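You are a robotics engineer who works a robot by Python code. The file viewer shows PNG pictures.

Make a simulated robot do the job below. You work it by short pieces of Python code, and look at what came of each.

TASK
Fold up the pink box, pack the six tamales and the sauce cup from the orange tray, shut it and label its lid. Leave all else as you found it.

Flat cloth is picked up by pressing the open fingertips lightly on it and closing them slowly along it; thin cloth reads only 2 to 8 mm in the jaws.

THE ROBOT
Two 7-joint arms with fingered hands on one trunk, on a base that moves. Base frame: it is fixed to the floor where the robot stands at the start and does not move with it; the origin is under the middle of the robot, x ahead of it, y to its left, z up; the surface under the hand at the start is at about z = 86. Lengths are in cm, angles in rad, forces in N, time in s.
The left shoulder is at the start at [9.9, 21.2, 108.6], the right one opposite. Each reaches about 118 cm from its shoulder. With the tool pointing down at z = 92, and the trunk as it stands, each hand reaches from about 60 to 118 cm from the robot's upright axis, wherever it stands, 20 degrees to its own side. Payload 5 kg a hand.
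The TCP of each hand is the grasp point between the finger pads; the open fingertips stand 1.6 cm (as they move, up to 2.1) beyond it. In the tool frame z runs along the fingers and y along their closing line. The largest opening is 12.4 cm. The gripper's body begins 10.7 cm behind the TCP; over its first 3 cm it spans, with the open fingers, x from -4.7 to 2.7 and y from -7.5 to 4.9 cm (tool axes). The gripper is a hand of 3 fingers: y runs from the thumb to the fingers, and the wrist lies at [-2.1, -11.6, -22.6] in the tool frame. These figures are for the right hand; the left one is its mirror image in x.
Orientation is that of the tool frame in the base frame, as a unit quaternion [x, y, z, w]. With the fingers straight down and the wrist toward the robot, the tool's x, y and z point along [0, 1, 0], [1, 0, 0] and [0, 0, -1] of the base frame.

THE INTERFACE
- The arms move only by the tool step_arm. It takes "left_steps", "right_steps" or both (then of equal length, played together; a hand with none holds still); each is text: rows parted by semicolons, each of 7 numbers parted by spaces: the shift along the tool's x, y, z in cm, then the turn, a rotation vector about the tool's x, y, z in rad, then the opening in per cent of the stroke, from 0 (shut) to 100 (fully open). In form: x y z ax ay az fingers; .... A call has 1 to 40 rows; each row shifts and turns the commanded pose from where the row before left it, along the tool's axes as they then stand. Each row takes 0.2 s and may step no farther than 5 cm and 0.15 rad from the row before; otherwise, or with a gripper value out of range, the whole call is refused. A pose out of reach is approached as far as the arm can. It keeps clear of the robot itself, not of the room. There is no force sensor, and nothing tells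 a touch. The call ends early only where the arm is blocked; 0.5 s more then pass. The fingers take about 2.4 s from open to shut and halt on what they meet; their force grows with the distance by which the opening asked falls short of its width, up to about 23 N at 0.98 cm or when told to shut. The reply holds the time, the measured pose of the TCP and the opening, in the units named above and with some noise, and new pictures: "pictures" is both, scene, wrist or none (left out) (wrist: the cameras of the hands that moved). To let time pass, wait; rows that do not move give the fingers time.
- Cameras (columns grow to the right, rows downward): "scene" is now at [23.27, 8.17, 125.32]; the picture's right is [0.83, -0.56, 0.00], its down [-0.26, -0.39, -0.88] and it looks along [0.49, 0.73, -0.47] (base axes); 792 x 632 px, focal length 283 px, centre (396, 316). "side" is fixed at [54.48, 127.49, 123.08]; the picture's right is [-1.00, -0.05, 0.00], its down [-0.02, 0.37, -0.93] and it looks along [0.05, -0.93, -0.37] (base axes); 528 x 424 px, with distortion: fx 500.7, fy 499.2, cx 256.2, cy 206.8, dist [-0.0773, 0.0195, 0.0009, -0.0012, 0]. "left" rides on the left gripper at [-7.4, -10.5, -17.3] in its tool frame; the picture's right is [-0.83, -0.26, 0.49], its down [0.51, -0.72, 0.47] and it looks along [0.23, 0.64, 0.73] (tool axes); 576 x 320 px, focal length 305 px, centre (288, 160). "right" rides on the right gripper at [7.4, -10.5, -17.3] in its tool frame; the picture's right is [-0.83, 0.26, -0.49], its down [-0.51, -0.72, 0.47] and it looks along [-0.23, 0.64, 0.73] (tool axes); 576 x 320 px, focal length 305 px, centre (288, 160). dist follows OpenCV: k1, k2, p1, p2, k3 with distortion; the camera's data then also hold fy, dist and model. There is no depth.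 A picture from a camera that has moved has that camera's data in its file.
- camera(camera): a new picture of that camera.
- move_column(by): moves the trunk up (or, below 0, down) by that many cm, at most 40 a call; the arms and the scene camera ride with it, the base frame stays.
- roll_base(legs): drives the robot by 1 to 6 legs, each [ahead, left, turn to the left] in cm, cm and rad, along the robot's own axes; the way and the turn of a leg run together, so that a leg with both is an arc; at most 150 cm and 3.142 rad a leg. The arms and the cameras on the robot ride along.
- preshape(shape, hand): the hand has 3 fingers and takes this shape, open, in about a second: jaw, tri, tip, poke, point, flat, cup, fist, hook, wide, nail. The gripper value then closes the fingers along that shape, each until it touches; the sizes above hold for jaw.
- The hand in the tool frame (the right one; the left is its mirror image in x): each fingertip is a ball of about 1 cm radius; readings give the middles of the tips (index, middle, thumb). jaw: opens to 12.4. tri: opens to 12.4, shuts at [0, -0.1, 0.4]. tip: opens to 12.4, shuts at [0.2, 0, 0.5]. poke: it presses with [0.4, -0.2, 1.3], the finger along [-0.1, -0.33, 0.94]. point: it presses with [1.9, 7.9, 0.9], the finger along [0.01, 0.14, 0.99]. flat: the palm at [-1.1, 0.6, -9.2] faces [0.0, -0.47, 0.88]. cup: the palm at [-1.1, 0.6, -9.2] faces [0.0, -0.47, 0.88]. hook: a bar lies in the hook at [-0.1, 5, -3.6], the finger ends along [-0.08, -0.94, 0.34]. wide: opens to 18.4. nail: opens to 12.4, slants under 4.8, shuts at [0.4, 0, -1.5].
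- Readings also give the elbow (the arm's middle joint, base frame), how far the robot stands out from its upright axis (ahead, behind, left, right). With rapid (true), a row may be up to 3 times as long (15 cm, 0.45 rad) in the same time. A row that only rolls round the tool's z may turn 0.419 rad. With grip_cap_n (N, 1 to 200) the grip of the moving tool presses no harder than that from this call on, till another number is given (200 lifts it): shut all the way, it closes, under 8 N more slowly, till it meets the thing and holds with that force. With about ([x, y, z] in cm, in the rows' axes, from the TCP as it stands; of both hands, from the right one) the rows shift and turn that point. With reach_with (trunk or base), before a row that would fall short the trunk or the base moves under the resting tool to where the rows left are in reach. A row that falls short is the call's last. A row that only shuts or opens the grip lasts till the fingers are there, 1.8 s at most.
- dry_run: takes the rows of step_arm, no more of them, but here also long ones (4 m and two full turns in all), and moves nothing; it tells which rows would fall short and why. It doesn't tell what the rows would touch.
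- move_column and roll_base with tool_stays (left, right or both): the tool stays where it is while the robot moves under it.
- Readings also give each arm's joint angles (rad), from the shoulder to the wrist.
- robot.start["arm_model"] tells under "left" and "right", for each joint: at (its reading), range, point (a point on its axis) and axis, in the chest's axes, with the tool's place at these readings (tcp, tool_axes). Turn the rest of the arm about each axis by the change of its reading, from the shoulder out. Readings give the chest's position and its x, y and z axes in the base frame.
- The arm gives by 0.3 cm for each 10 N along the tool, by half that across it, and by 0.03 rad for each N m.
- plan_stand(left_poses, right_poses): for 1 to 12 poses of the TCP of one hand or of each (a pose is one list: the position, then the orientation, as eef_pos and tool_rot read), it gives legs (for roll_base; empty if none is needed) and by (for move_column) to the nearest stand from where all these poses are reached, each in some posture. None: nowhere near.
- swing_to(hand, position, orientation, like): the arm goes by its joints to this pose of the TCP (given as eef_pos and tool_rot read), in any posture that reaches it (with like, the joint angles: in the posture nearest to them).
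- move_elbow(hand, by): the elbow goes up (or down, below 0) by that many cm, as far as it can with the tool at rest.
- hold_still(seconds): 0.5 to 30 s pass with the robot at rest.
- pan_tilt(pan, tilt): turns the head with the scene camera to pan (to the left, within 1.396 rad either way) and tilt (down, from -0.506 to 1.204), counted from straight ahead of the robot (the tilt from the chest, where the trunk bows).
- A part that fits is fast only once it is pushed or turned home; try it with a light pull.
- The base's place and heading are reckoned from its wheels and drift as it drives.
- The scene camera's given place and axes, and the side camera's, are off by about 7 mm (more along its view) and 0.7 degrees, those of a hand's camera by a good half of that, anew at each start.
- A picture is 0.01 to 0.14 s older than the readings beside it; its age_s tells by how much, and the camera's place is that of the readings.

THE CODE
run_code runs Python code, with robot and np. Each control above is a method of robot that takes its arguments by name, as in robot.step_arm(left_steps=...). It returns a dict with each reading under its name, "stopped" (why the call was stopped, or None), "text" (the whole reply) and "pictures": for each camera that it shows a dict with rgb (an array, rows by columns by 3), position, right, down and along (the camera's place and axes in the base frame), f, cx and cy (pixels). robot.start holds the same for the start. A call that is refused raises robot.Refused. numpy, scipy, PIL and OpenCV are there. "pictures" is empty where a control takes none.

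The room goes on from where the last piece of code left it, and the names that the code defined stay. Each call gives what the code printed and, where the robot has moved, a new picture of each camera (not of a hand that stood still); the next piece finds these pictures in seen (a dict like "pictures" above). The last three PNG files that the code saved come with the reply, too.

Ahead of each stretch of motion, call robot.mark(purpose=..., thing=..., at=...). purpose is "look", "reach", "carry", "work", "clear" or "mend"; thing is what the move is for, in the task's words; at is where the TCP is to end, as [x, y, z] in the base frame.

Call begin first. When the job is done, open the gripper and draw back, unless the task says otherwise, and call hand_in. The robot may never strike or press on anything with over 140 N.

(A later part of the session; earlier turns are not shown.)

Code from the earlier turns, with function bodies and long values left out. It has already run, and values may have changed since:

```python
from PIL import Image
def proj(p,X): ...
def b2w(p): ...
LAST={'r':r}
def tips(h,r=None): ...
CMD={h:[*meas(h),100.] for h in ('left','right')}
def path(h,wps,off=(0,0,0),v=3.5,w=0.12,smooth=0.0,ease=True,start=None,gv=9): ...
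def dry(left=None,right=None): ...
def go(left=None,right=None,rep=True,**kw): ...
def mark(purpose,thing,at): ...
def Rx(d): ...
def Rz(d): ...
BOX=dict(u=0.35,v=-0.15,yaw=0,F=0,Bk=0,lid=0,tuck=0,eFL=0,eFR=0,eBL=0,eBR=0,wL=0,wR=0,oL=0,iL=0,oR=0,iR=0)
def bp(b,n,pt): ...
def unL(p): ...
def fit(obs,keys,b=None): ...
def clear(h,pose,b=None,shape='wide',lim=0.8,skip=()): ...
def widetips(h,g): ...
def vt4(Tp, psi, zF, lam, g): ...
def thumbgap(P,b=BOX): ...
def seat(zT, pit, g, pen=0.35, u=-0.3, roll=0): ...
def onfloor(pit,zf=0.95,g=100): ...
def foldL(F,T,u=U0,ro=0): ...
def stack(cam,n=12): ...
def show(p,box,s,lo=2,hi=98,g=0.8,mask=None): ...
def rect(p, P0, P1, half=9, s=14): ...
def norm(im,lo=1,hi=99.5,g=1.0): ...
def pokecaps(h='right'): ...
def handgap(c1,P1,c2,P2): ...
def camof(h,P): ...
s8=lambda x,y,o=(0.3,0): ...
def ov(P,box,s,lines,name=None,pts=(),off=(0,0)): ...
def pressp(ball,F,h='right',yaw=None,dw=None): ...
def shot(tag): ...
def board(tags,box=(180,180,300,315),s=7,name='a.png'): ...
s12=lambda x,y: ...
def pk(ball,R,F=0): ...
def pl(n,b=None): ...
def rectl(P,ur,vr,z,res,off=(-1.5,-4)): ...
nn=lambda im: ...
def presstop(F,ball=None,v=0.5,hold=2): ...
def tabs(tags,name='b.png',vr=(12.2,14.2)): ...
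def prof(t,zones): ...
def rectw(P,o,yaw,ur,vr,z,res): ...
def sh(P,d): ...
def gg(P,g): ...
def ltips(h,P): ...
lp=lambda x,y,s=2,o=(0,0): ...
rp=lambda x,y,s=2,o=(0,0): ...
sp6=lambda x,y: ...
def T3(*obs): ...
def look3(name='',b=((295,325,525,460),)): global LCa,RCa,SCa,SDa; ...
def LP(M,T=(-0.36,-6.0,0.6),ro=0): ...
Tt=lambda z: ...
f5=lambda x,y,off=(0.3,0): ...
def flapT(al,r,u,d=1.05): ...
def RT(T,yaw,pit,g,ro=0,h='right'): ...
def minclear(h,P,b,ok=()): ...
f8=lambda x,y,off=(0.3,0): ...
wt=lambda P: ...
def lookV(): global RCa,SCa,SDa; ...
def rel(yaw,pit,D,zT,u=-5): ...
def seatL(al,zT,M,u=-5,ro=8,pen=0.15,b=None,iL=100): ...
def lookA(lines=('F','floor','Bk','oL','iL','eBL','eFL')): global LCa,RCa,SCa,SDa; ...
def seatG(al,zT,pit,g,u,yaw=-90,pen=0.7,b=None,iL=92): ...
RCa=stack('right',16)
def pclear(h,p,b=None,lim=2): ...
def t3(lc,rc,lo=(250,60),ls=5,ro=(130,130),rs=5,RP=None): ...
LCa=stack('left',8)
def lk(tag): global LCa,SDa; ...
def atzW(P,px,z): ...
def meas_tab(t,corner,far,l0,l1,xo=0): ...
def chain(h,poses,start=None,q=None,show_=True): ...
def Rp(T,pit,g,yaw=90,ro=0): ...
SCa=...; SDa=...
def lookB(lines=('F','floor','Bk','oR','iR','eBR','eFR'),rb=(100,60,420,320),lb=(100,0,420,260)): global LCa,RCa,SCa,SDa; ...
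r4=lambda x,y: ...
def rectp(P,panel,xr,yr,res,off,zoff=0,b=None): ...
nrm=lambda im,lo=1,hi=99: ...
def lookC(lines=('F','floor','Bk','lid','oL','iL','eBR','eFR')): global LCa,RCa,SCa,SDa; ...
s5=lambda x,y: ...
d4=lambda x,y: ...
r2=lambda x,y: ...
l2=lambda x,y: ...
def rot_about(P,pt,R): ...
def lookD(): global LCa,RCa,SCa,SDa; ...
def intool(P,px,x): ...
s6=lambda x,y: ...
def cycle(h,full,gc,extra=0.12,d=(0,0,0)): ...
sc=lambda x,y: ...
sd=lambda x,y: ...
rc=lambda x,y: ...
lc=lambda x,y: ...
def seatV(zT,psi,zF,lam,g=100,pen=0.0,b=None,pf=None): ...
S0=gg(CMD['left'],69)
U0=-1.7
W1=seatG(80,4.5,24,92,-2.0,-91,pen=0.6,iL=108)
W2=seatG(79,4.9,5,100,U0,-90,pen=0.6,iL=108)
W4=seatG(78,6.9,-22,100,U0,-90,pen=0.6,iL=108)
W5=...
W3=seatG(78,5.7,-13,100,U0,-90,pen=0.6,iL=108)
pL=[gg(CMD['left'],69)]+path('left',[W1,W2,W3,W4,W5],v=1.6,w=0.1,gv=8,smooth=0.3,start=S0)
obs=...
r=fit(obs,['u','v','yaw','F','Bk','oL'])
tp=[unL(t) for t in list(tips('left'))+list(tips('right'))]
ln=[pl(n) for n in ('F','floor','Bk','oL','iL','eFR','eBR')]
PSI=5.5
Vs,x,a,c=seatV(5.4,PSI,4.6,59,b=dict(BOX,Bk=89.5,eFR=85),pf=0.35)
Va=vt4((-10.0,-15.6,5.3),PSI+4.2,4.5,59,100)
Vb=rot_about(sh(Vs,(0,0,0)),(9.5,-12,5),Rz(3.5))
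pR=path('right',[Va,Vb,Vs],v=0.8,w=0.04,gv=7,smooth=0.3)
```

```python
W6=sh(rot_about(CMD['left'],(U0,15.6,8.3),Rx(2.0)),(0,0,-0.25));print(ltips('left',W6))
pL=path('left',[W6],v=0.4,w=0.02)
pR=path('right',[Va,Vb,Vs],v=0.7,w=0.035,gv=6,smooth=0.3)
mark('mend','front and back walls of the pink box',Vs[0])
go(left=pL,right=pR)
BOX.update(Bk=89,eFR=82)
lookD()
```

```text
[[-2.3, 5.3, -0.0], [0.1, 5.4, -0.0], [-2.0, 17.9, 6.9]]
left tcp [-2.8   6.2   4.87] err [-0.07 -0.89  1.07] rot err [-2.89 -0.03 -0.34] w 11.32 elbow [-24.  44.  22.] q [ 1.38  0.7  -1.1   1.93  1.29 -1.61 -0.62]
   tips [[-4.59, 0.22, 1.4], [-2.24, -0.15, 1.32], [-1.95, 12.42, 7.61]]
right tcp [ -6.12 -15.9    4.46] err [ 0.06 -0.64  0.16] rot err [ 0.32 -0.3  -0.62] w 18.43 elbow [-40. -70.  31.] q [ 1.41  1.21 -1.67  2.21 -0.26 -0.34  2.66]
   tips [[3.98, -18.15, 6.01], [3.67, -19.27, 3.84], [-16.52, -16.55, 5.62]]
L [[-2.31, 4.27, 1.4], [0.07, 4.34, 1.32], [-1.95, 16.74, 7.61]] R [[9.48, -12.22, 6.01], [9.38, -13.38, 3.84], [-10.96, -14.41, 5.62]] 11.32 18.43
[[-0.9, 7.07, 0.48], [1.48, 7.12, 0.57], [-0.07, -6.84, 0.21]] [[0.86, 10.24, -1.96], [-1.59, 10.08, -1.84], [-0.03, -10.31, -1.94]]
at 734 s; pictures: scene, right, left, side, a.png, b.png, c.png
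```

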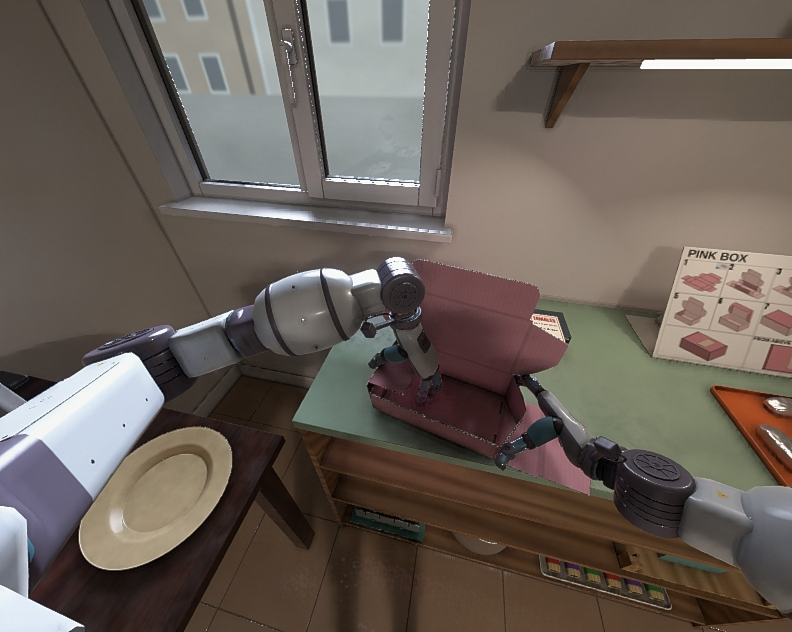

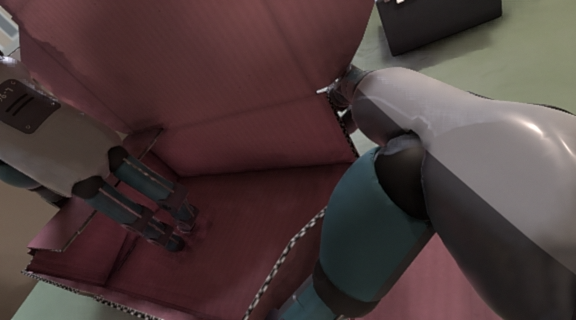

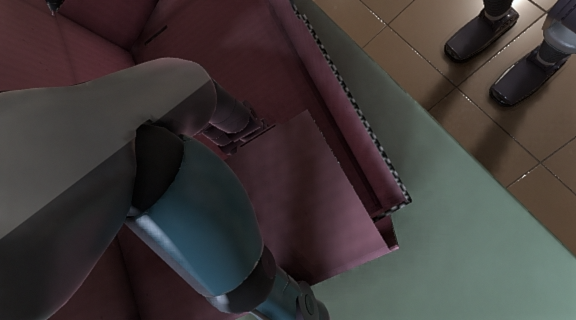

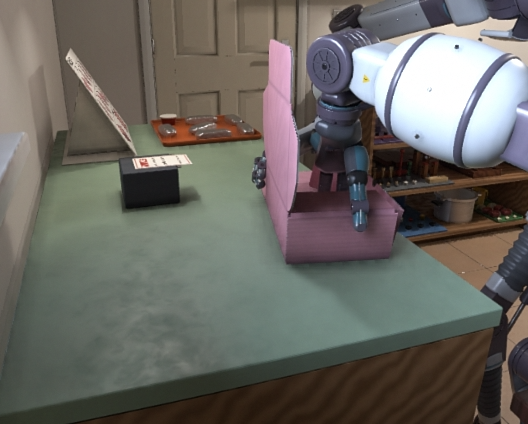

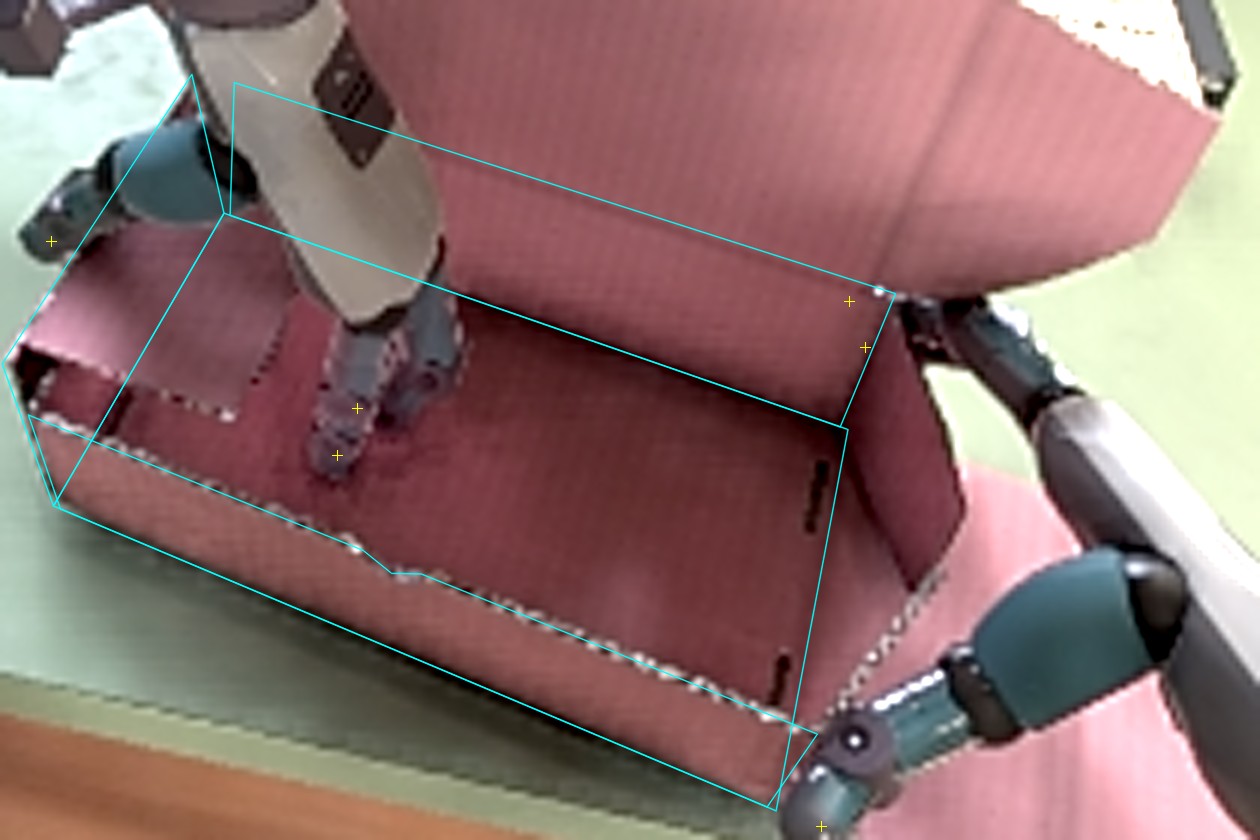

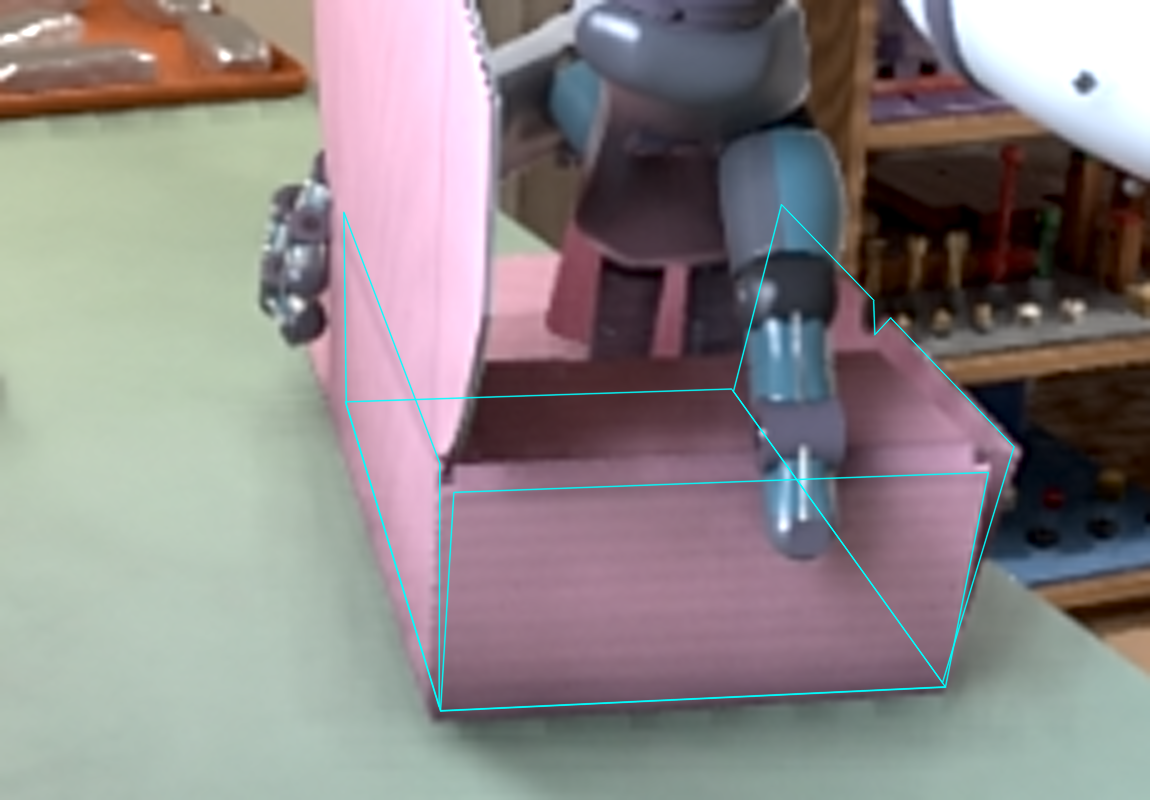

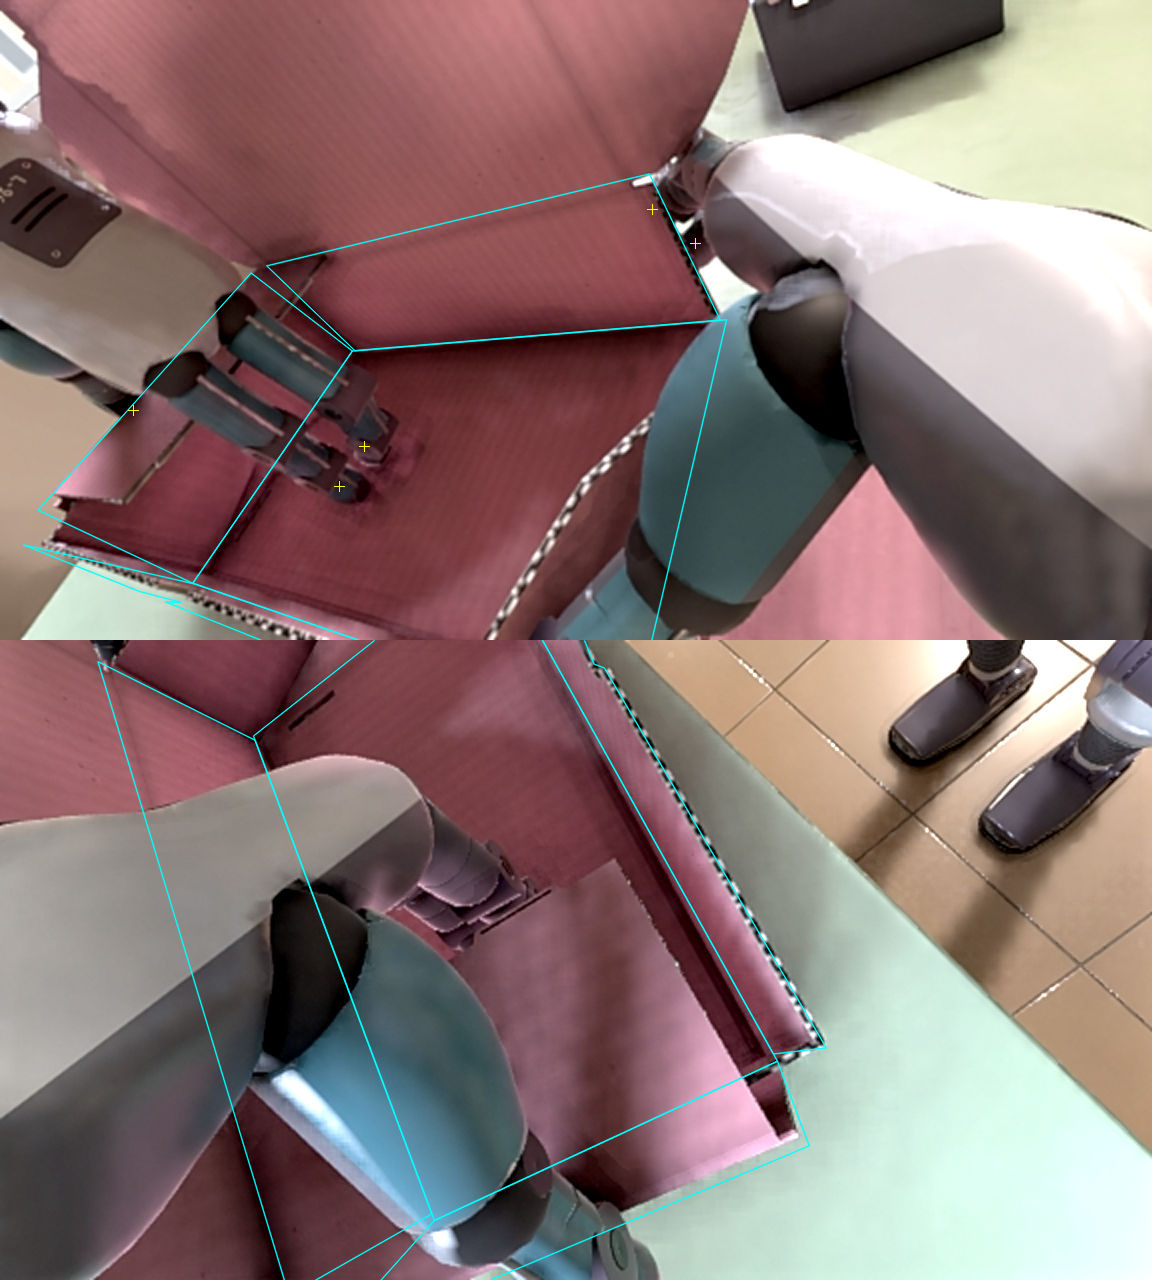

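```python
def keepF(P,g,d=(0,0,0)):
    f=P[0]+P[1]@widetips('right',P[2])[0];return sh([f-P[1]@widetips('right',g)[0],P[1],g],d)
P0=CMD['right'];gs=[98,96,94,92,90,88,87]
pR=[keepF(P0,g,np.array([0,0.65,-0.2])*(100-g)/13) for g in gs]
print(wt(pR[-1]))
# fingers lag the arm by about one row
pR2=[gg(P0,gs[0])]+[gg(pR[i],gs[min(i+1,len(gs)-1)]) for i in range(len(gs))]
mark('mend','front and back walls of the pink box',pR[-1][0])
go(right=pR+[pR[-1]])
BOX.update(F=89)
lookD()
```

```text
[[9.17, -10.74, 5.57], [9.27, -12.0, 3.47], [-8.62, -12.95, 5.26]]
right tcp [ -4.91 -16.27   4.97] err [ 0.04 -0.44  0.23] rot err [ 0.29 -0.18  0.  ] w 17.45 elbow [-40. -70.  32.] q [ 1.44  1.2  -1.68  2.19 -0.22 -0.3   2.63]
   tips [[4.45, -17.87, 6.22], [4.37, -19.13, 4.18], [-14.63, -16.74, 5.84]]
L [[-2.2, 4.66, 1.19], [0.23, 4.84, 1.28], [-1.94, 17.07, 7.53]] R [[9.9, -11.86, 6.22], [10.05, -13.11, 4.18], [-9.06, -14.24, 5.84]] 11.06 17.45
[[-0.9, 7.07, 0.48], [1.54, 6.97, 0.48], [-0.07, -6.84, 0.21]] [[0.85, 9.44, -1.41], [-1.55, 9.51, -1.45], [-0.1, -9.65, -1.48]]
at 736 s; pictures: scene, right, side, a.png, b.png, c.png
```

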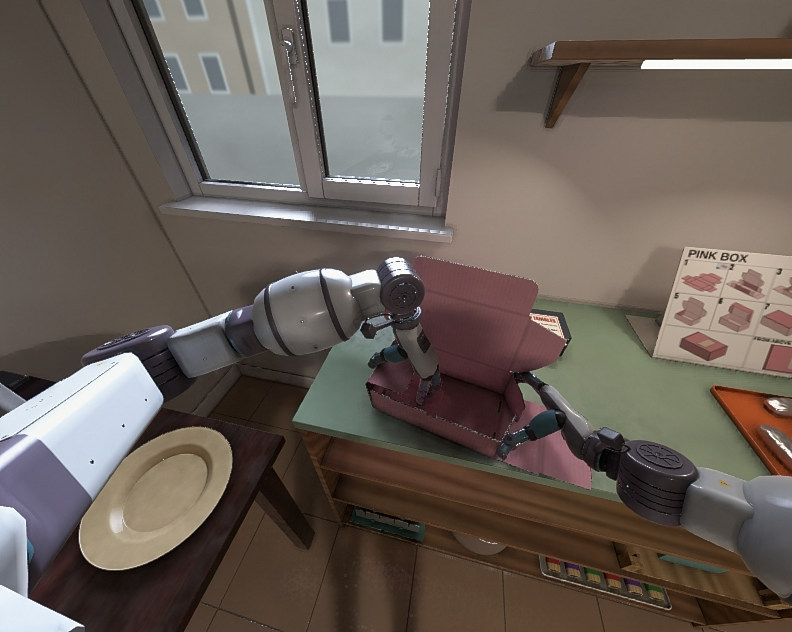

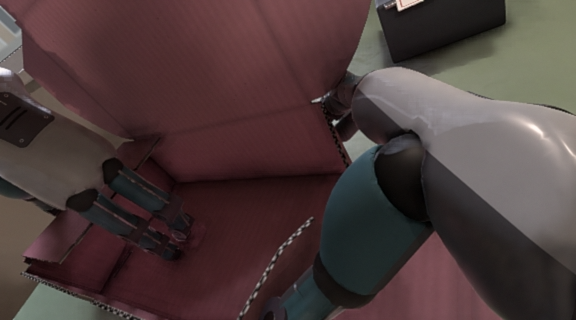

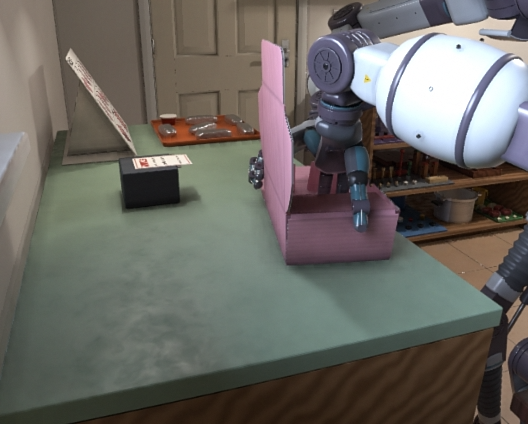

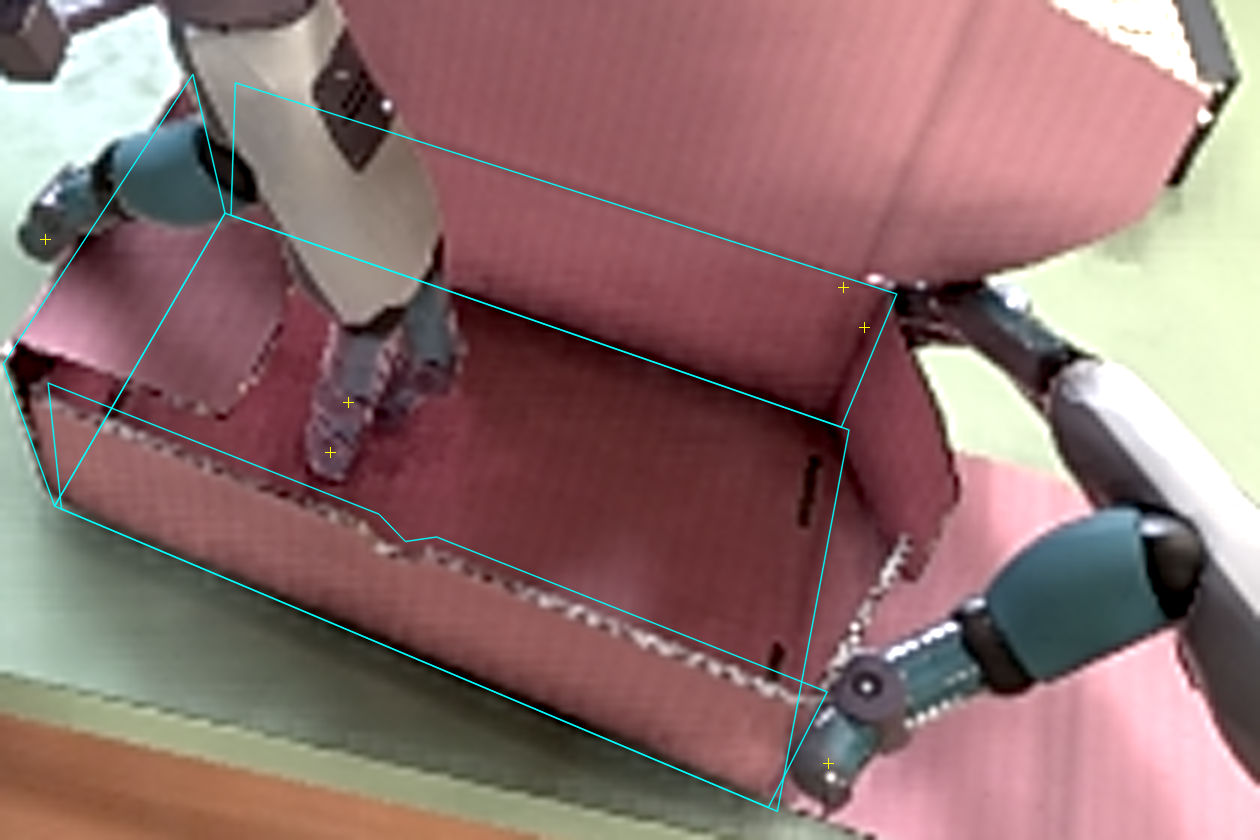

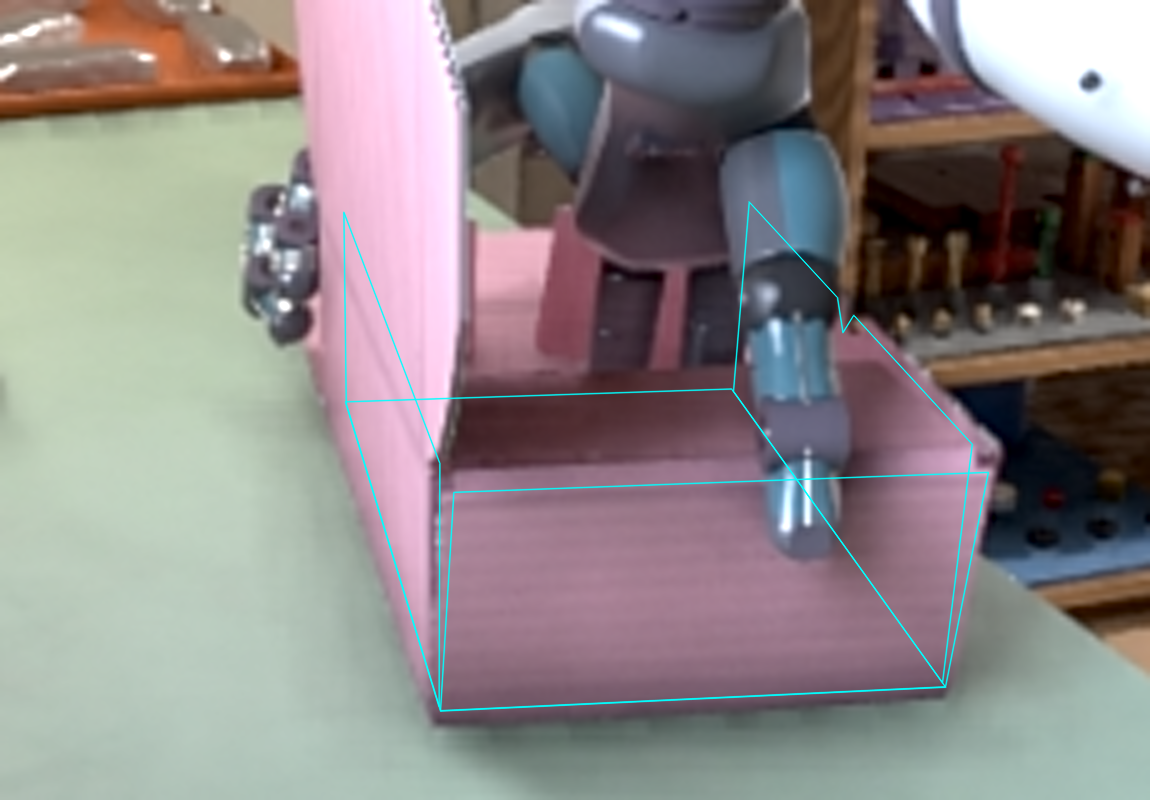

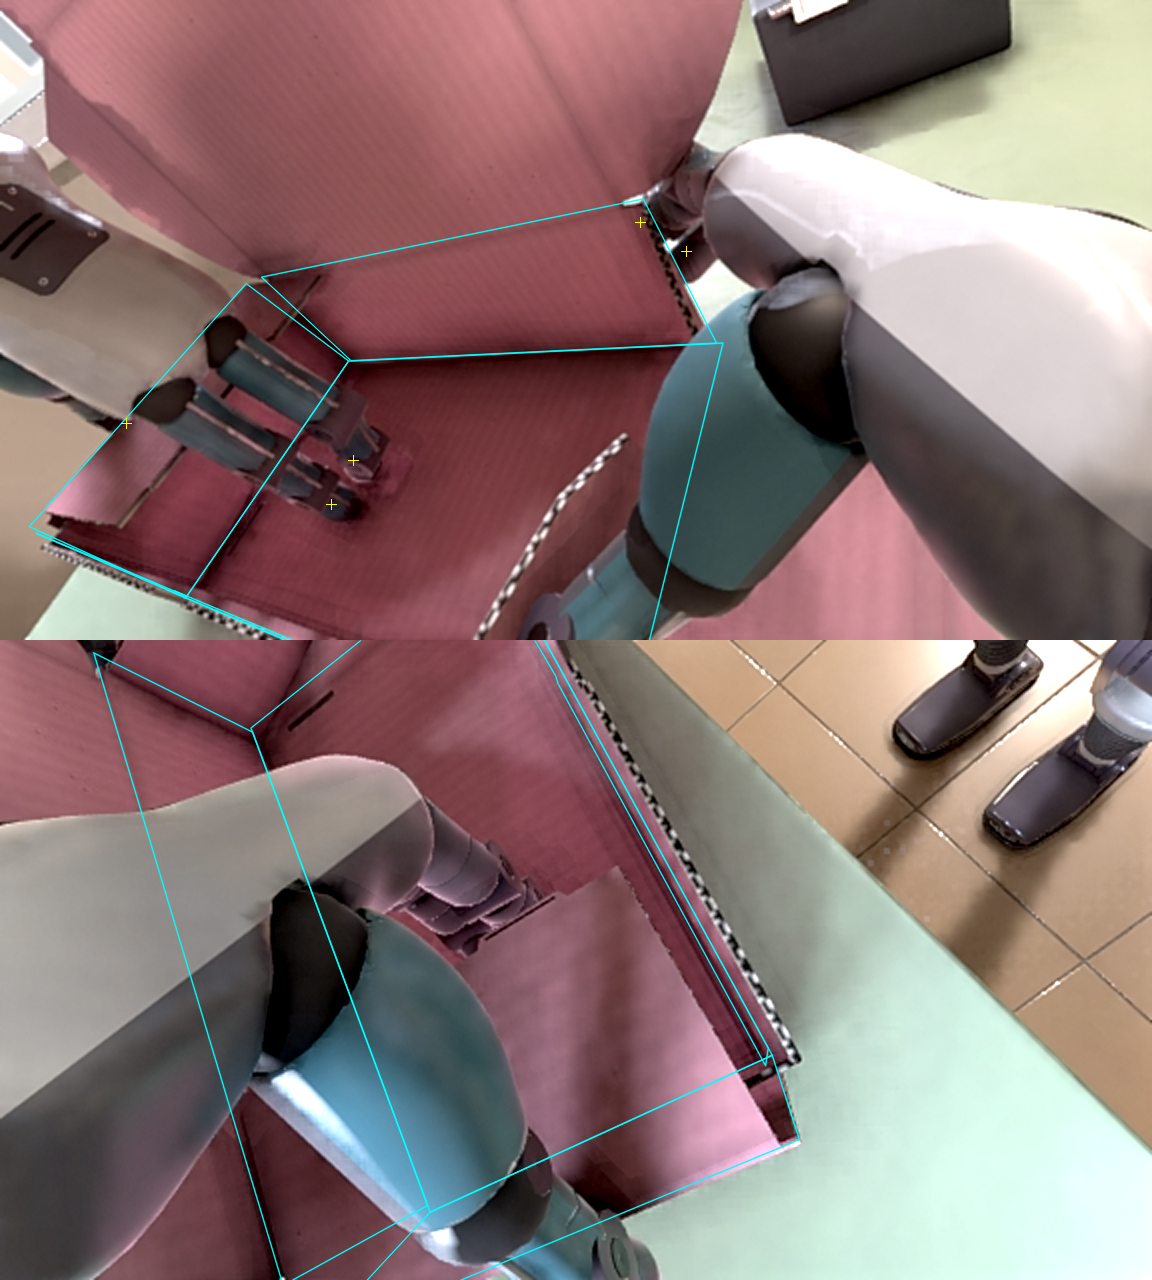

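```python
mark('mend','front and back walls of the pink box',CMD['right'][0])
cycle('right',18.4,86,extra=0.12,d=(-0.1,-0.15,0))
lookD()
```

```text
cycle 17.45 -> 17.01 [[0.83, 9.44, -1.38], [-1.58, 9.21, -0.95], [-0.08, -9.58, -1.19]] [-0.04 -0.33  0.21]
L [[-2.23, 4.75, 1.31], [0.16, 4.89, 1.34], [-2.01, 17.17, 7.62]] R [[9.69, -11.9, 6.17], [9.5, -12.78, 3.89], [-9.22, -14.02, 5.69]] 11.16 17.01
[[-0.9, 7.07, 0.48], [1.49, 7.04, 0.52], [-0.07, -6.84, 0.21]] [[0.83, 9.44, -1.38], [-1.58, 9.21, -0.95], [-0.08, -9.58, -1.19]]
at 738 s; pictures: scene, right, side, a.png, b.png, c.png
```

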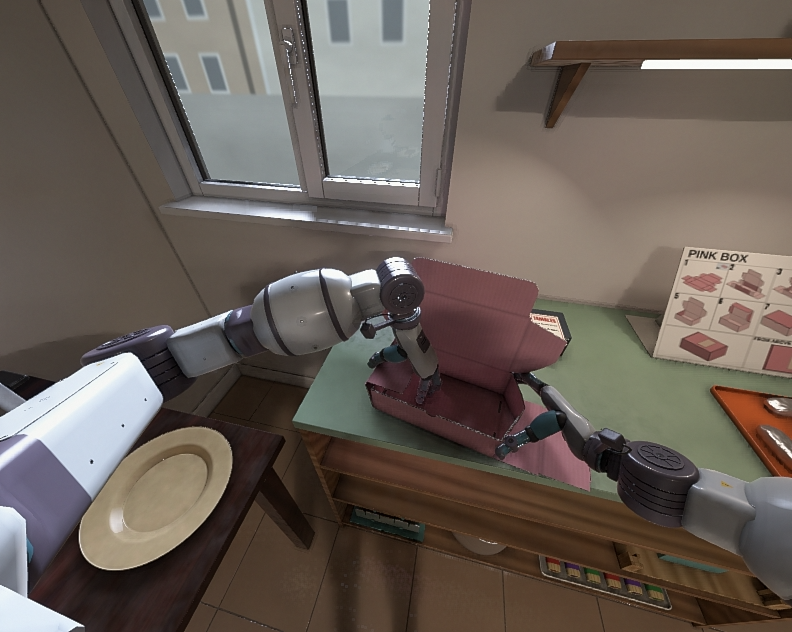

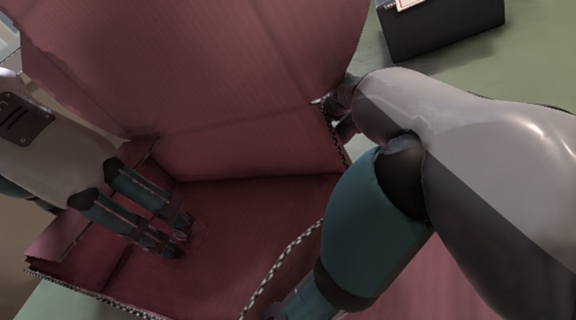

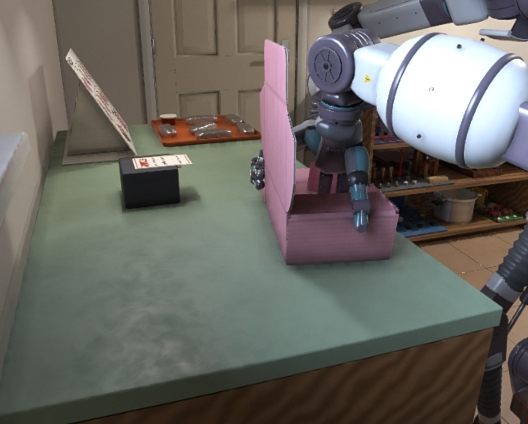

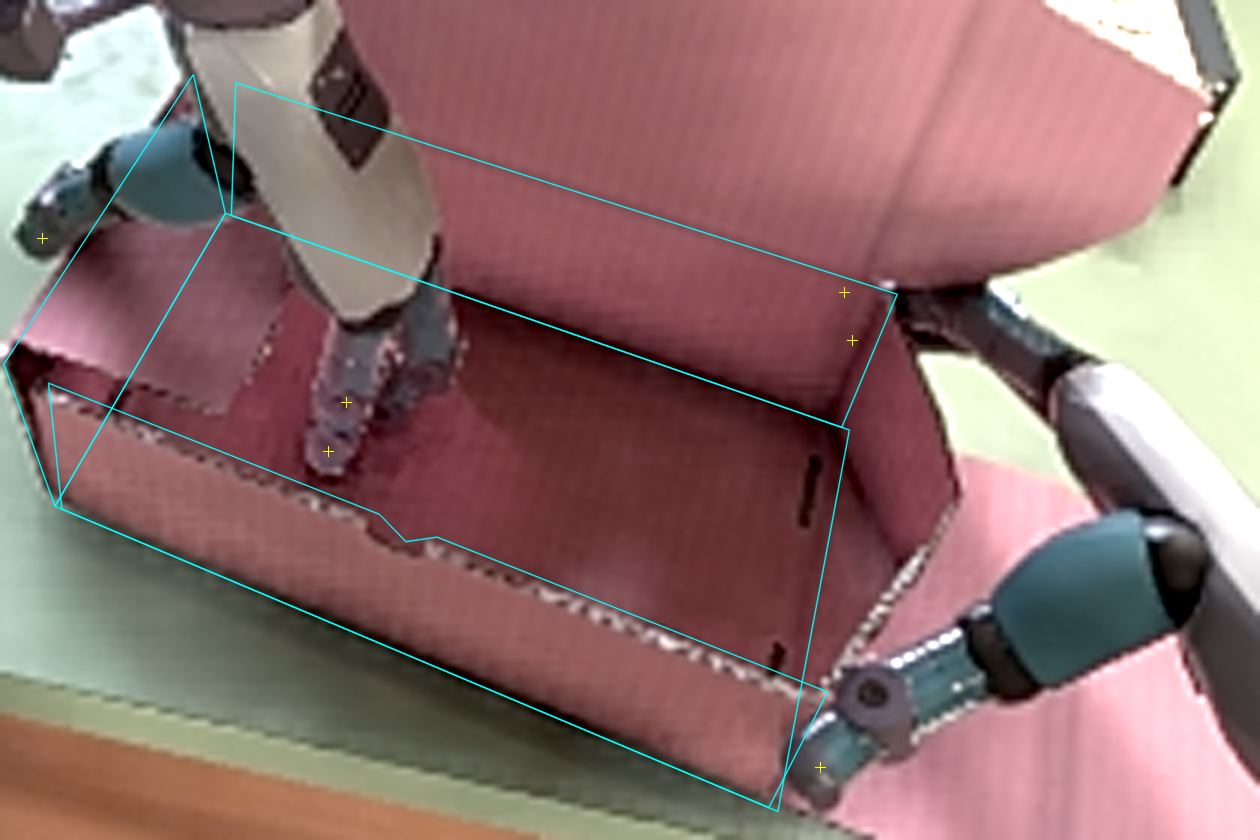

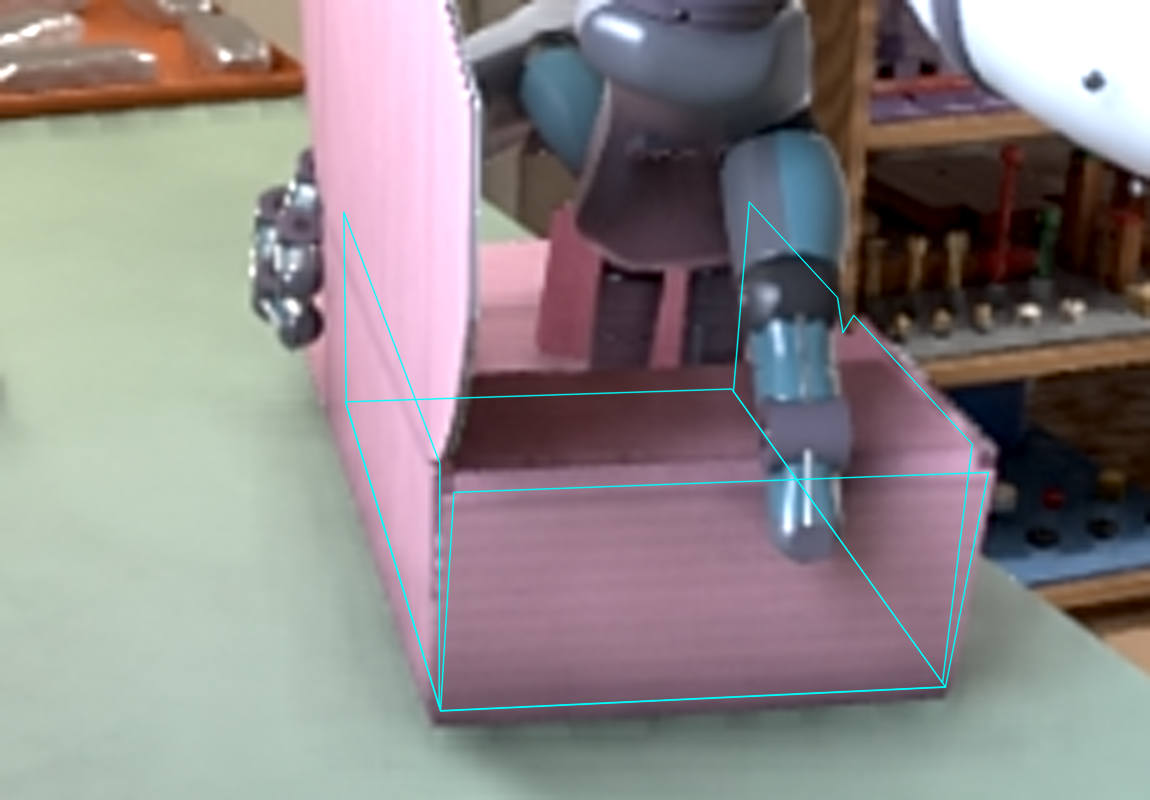

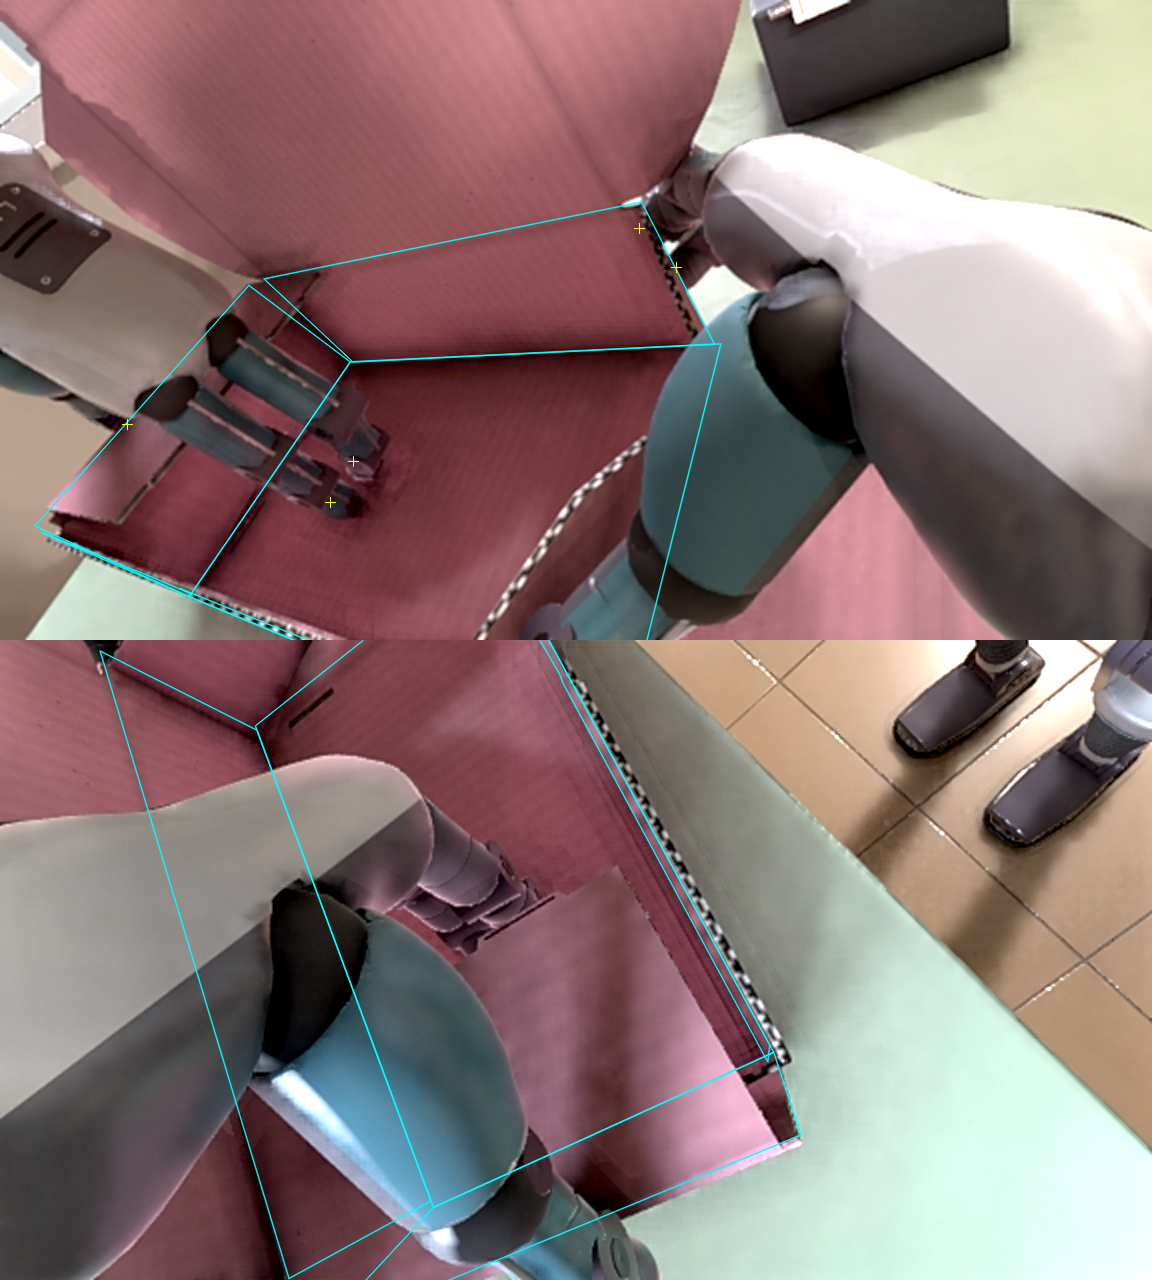

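```python
obs=[(SCa,('floor',(-8.2,13.75)),sc(55,505)),(SCa,('F',(-8.3,-13.45)),sc(820,694)),(SCa,('F',(-8.3,13.45)),sc(43,392)),(SCa,('Bk',(8.3,-13.45)),sc(892,286)),(SCa,('floor',(8.1,-13.45)),sc(835,422)),
(RCa,('Bk',(8.3,-13.45)),rc(641,204)),(RCa,('Bk',(8.3,13.45)),rc(268,275)),
(LCa,('F',(-8.3,13.45)),lc(787,1060)),(LCa,('oL',(-8.2,8.3)),lc(800,1143)),(LCa,('Bk',(8.3,-13.45)),lc(103,668)),(LCa,('floor',(8.1,-13.45)),lc(268,738)),
(SDa,('floor',(8.2,13.75)),sd(435,722)),(SDa,('floor',(-8.2,13.75)),sd(946,692)),(SDa,('oL',(8.2,8.3)),sd(440,497)),(SDa,('Bk',(8.3,13.45)),sd(437,462)),(SDa,('F',(-8.3,13.45)),sd(993,452))]
r=fit(obs,['u','v','yaw','F','Bk','oL']);BOX.update(r)
for p_,m,px in obs: print(m,(proj(p_,b2w(bp(BOX,*m)))-px).round(1),end='; ')
print([unL(t).round(2).tolist() for t in list(tips('left'))+list(tips('right'))])
def floorpt(P,px,z=0.28): return unL(atzW(P,px,z)).round(2)
print('slots',floorpt(SCa,sc(815,455)),floorpt(SCa,sc(804,525)),floorpt(SCa,sc(780,645)),floorpt(LCa,lc(332,690)),floorpt(LCa,lc(290,727)))
Image.fromarray(show(LCa,(340,190,420,270),10,hi=98)).save('a.png')
Image.fromarray(show(RCa,(0,230,90,300),10,hi=98)).save('b.png')
```

```text
{'u': -2.9, 'v': -4.2, 'yaw': -10.5, 'F': 85.4, 'Bk': 87.9, 'oL': 79.4} res 5.2
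('floor', (-8.2, 13.75)) [-0.9 -0.6]; ('F', (-8.3, -13.45)) [-0.6  1. ]; ('F', (-8.3, 13.45)) [-1.2 -0.4]; ('Bk', (8.3, -13.45)) [-0.4 -0.1]; ('floor', (8.1, -13.45)) [-0.1  0.3]; ('Bk', (8.3, -13.45)) [-2.1 -3. ]; ('Bk', (8.3, 13.45)) [-2.1  0.5]; ('F', (-8.3, 13.45)) [0.8 1.8]; ('oL', (-8.2, 8.3)) [ 0.3 -0.2]; ('Bk', (8.3, -13.45)) [-3.  -4.2]; ('floor', (8.1, -13.45)) [-5.2 -2. ]; ('floor', (8.2, 13.75)) [ 0.7 -1.4]; ('floor', (-8.2, 13.75)) [-0.2 -0.3]; ('oL', (8.2, 8.3)) [ 2.3 -0.6]; ('Bk', (8.3, 13.45)) [-0.9  1. ]; ('F', (-8.3, 13.45)) [-1. -1.]; [[-2.34, 4.48, 1.31], [0.05, 4.62, 1.34], [-2.1, 16.91, 7.62], [9.56, -12.18, 6.17], [9.37, -13.06, 3.89], [-9.36, -14.28, 5.69]]
slots [  6.19 -12.96   0.28] [  2.85 -13.07   0.28] [ -2.43 -13.06   0.28] [  2.78 -12.55   0.28] [  5.94 -12.33   0.28]
at 738 s; pictures: a.png, b.png
```

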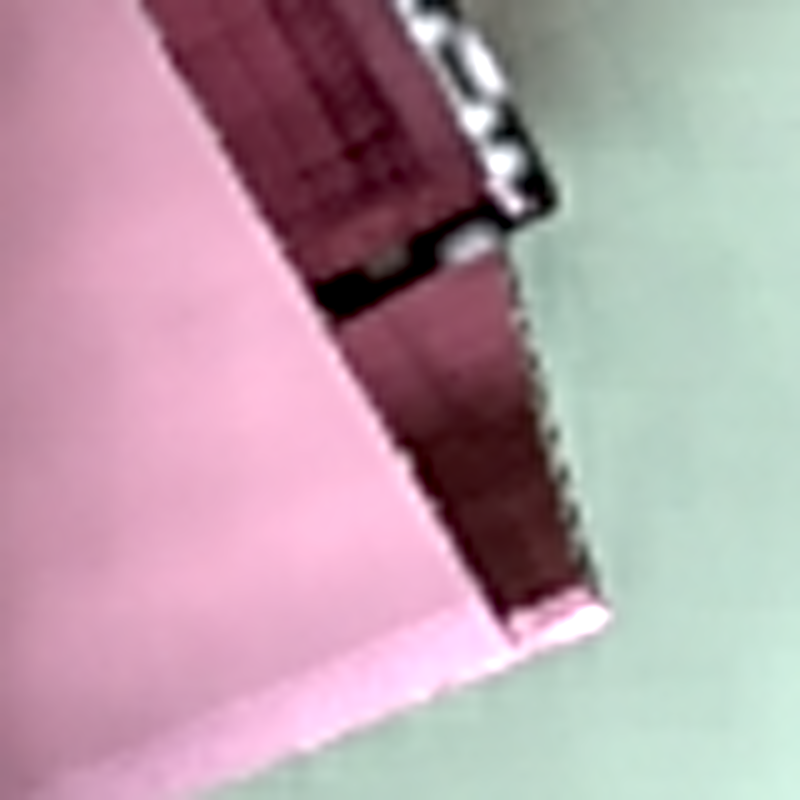

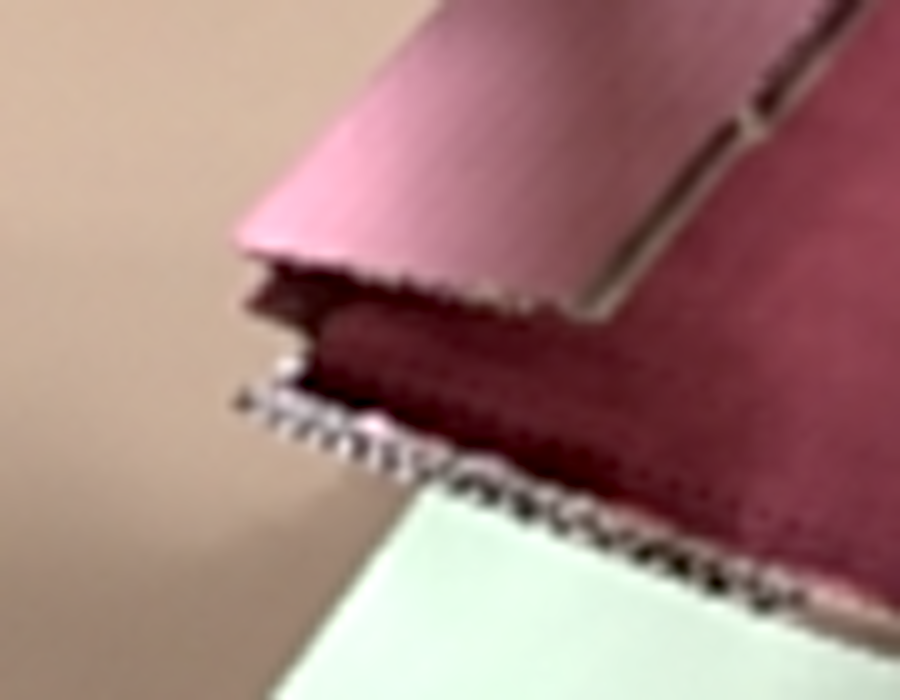

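```python
mark('mend','front and back walls of the pink box',CMD['right'][0])
cycle('right',18.4,82,extra=0.1,d=(0.1,0,0))
if LAST['r']['right_gripper_width']>16.55: cycle('right',18.4,80,extra=0.1,d=(0.05,-0.05,0))
BOX.update(F=89,Bk=89)
lookD()
```

```text
cycle 17.01 -> 16.61 [[0.84, 9.11, -1.1], [-1.58, 9.12, -0.89], [0.08, -9.0, -0.73]] [ 0.05 -0.36  0.12]
cycle 16.61 -> 16.5 [[0.81, 8.99, -1.14], [-1.5, 9.03, -0.95], [0.0, -8.68, -0.73]] [-0.13 -0.36  0.15]
L [[-2.21, 4.61, 1.26], [0.21, 4.68, 1.2], [-1.88, 17.04, 7.59]] R [[9.16, -12.09, 5.97], [9.26, -13.11, 3.89], [-8.43, -13.9, 5.45]] 11.44 16.5
[[-0.9, 7.07, 0.48], [1.52, 7.14, 0.56], [0.05, -6.84, 0.19]] [[0.81, 8.99, -1.14], [-1.5, 9.03, -0.95], [0.0, -8.68, -0.73]]
at 741 s; pictures: scene, right, side, a.png, b.png, c.png
```

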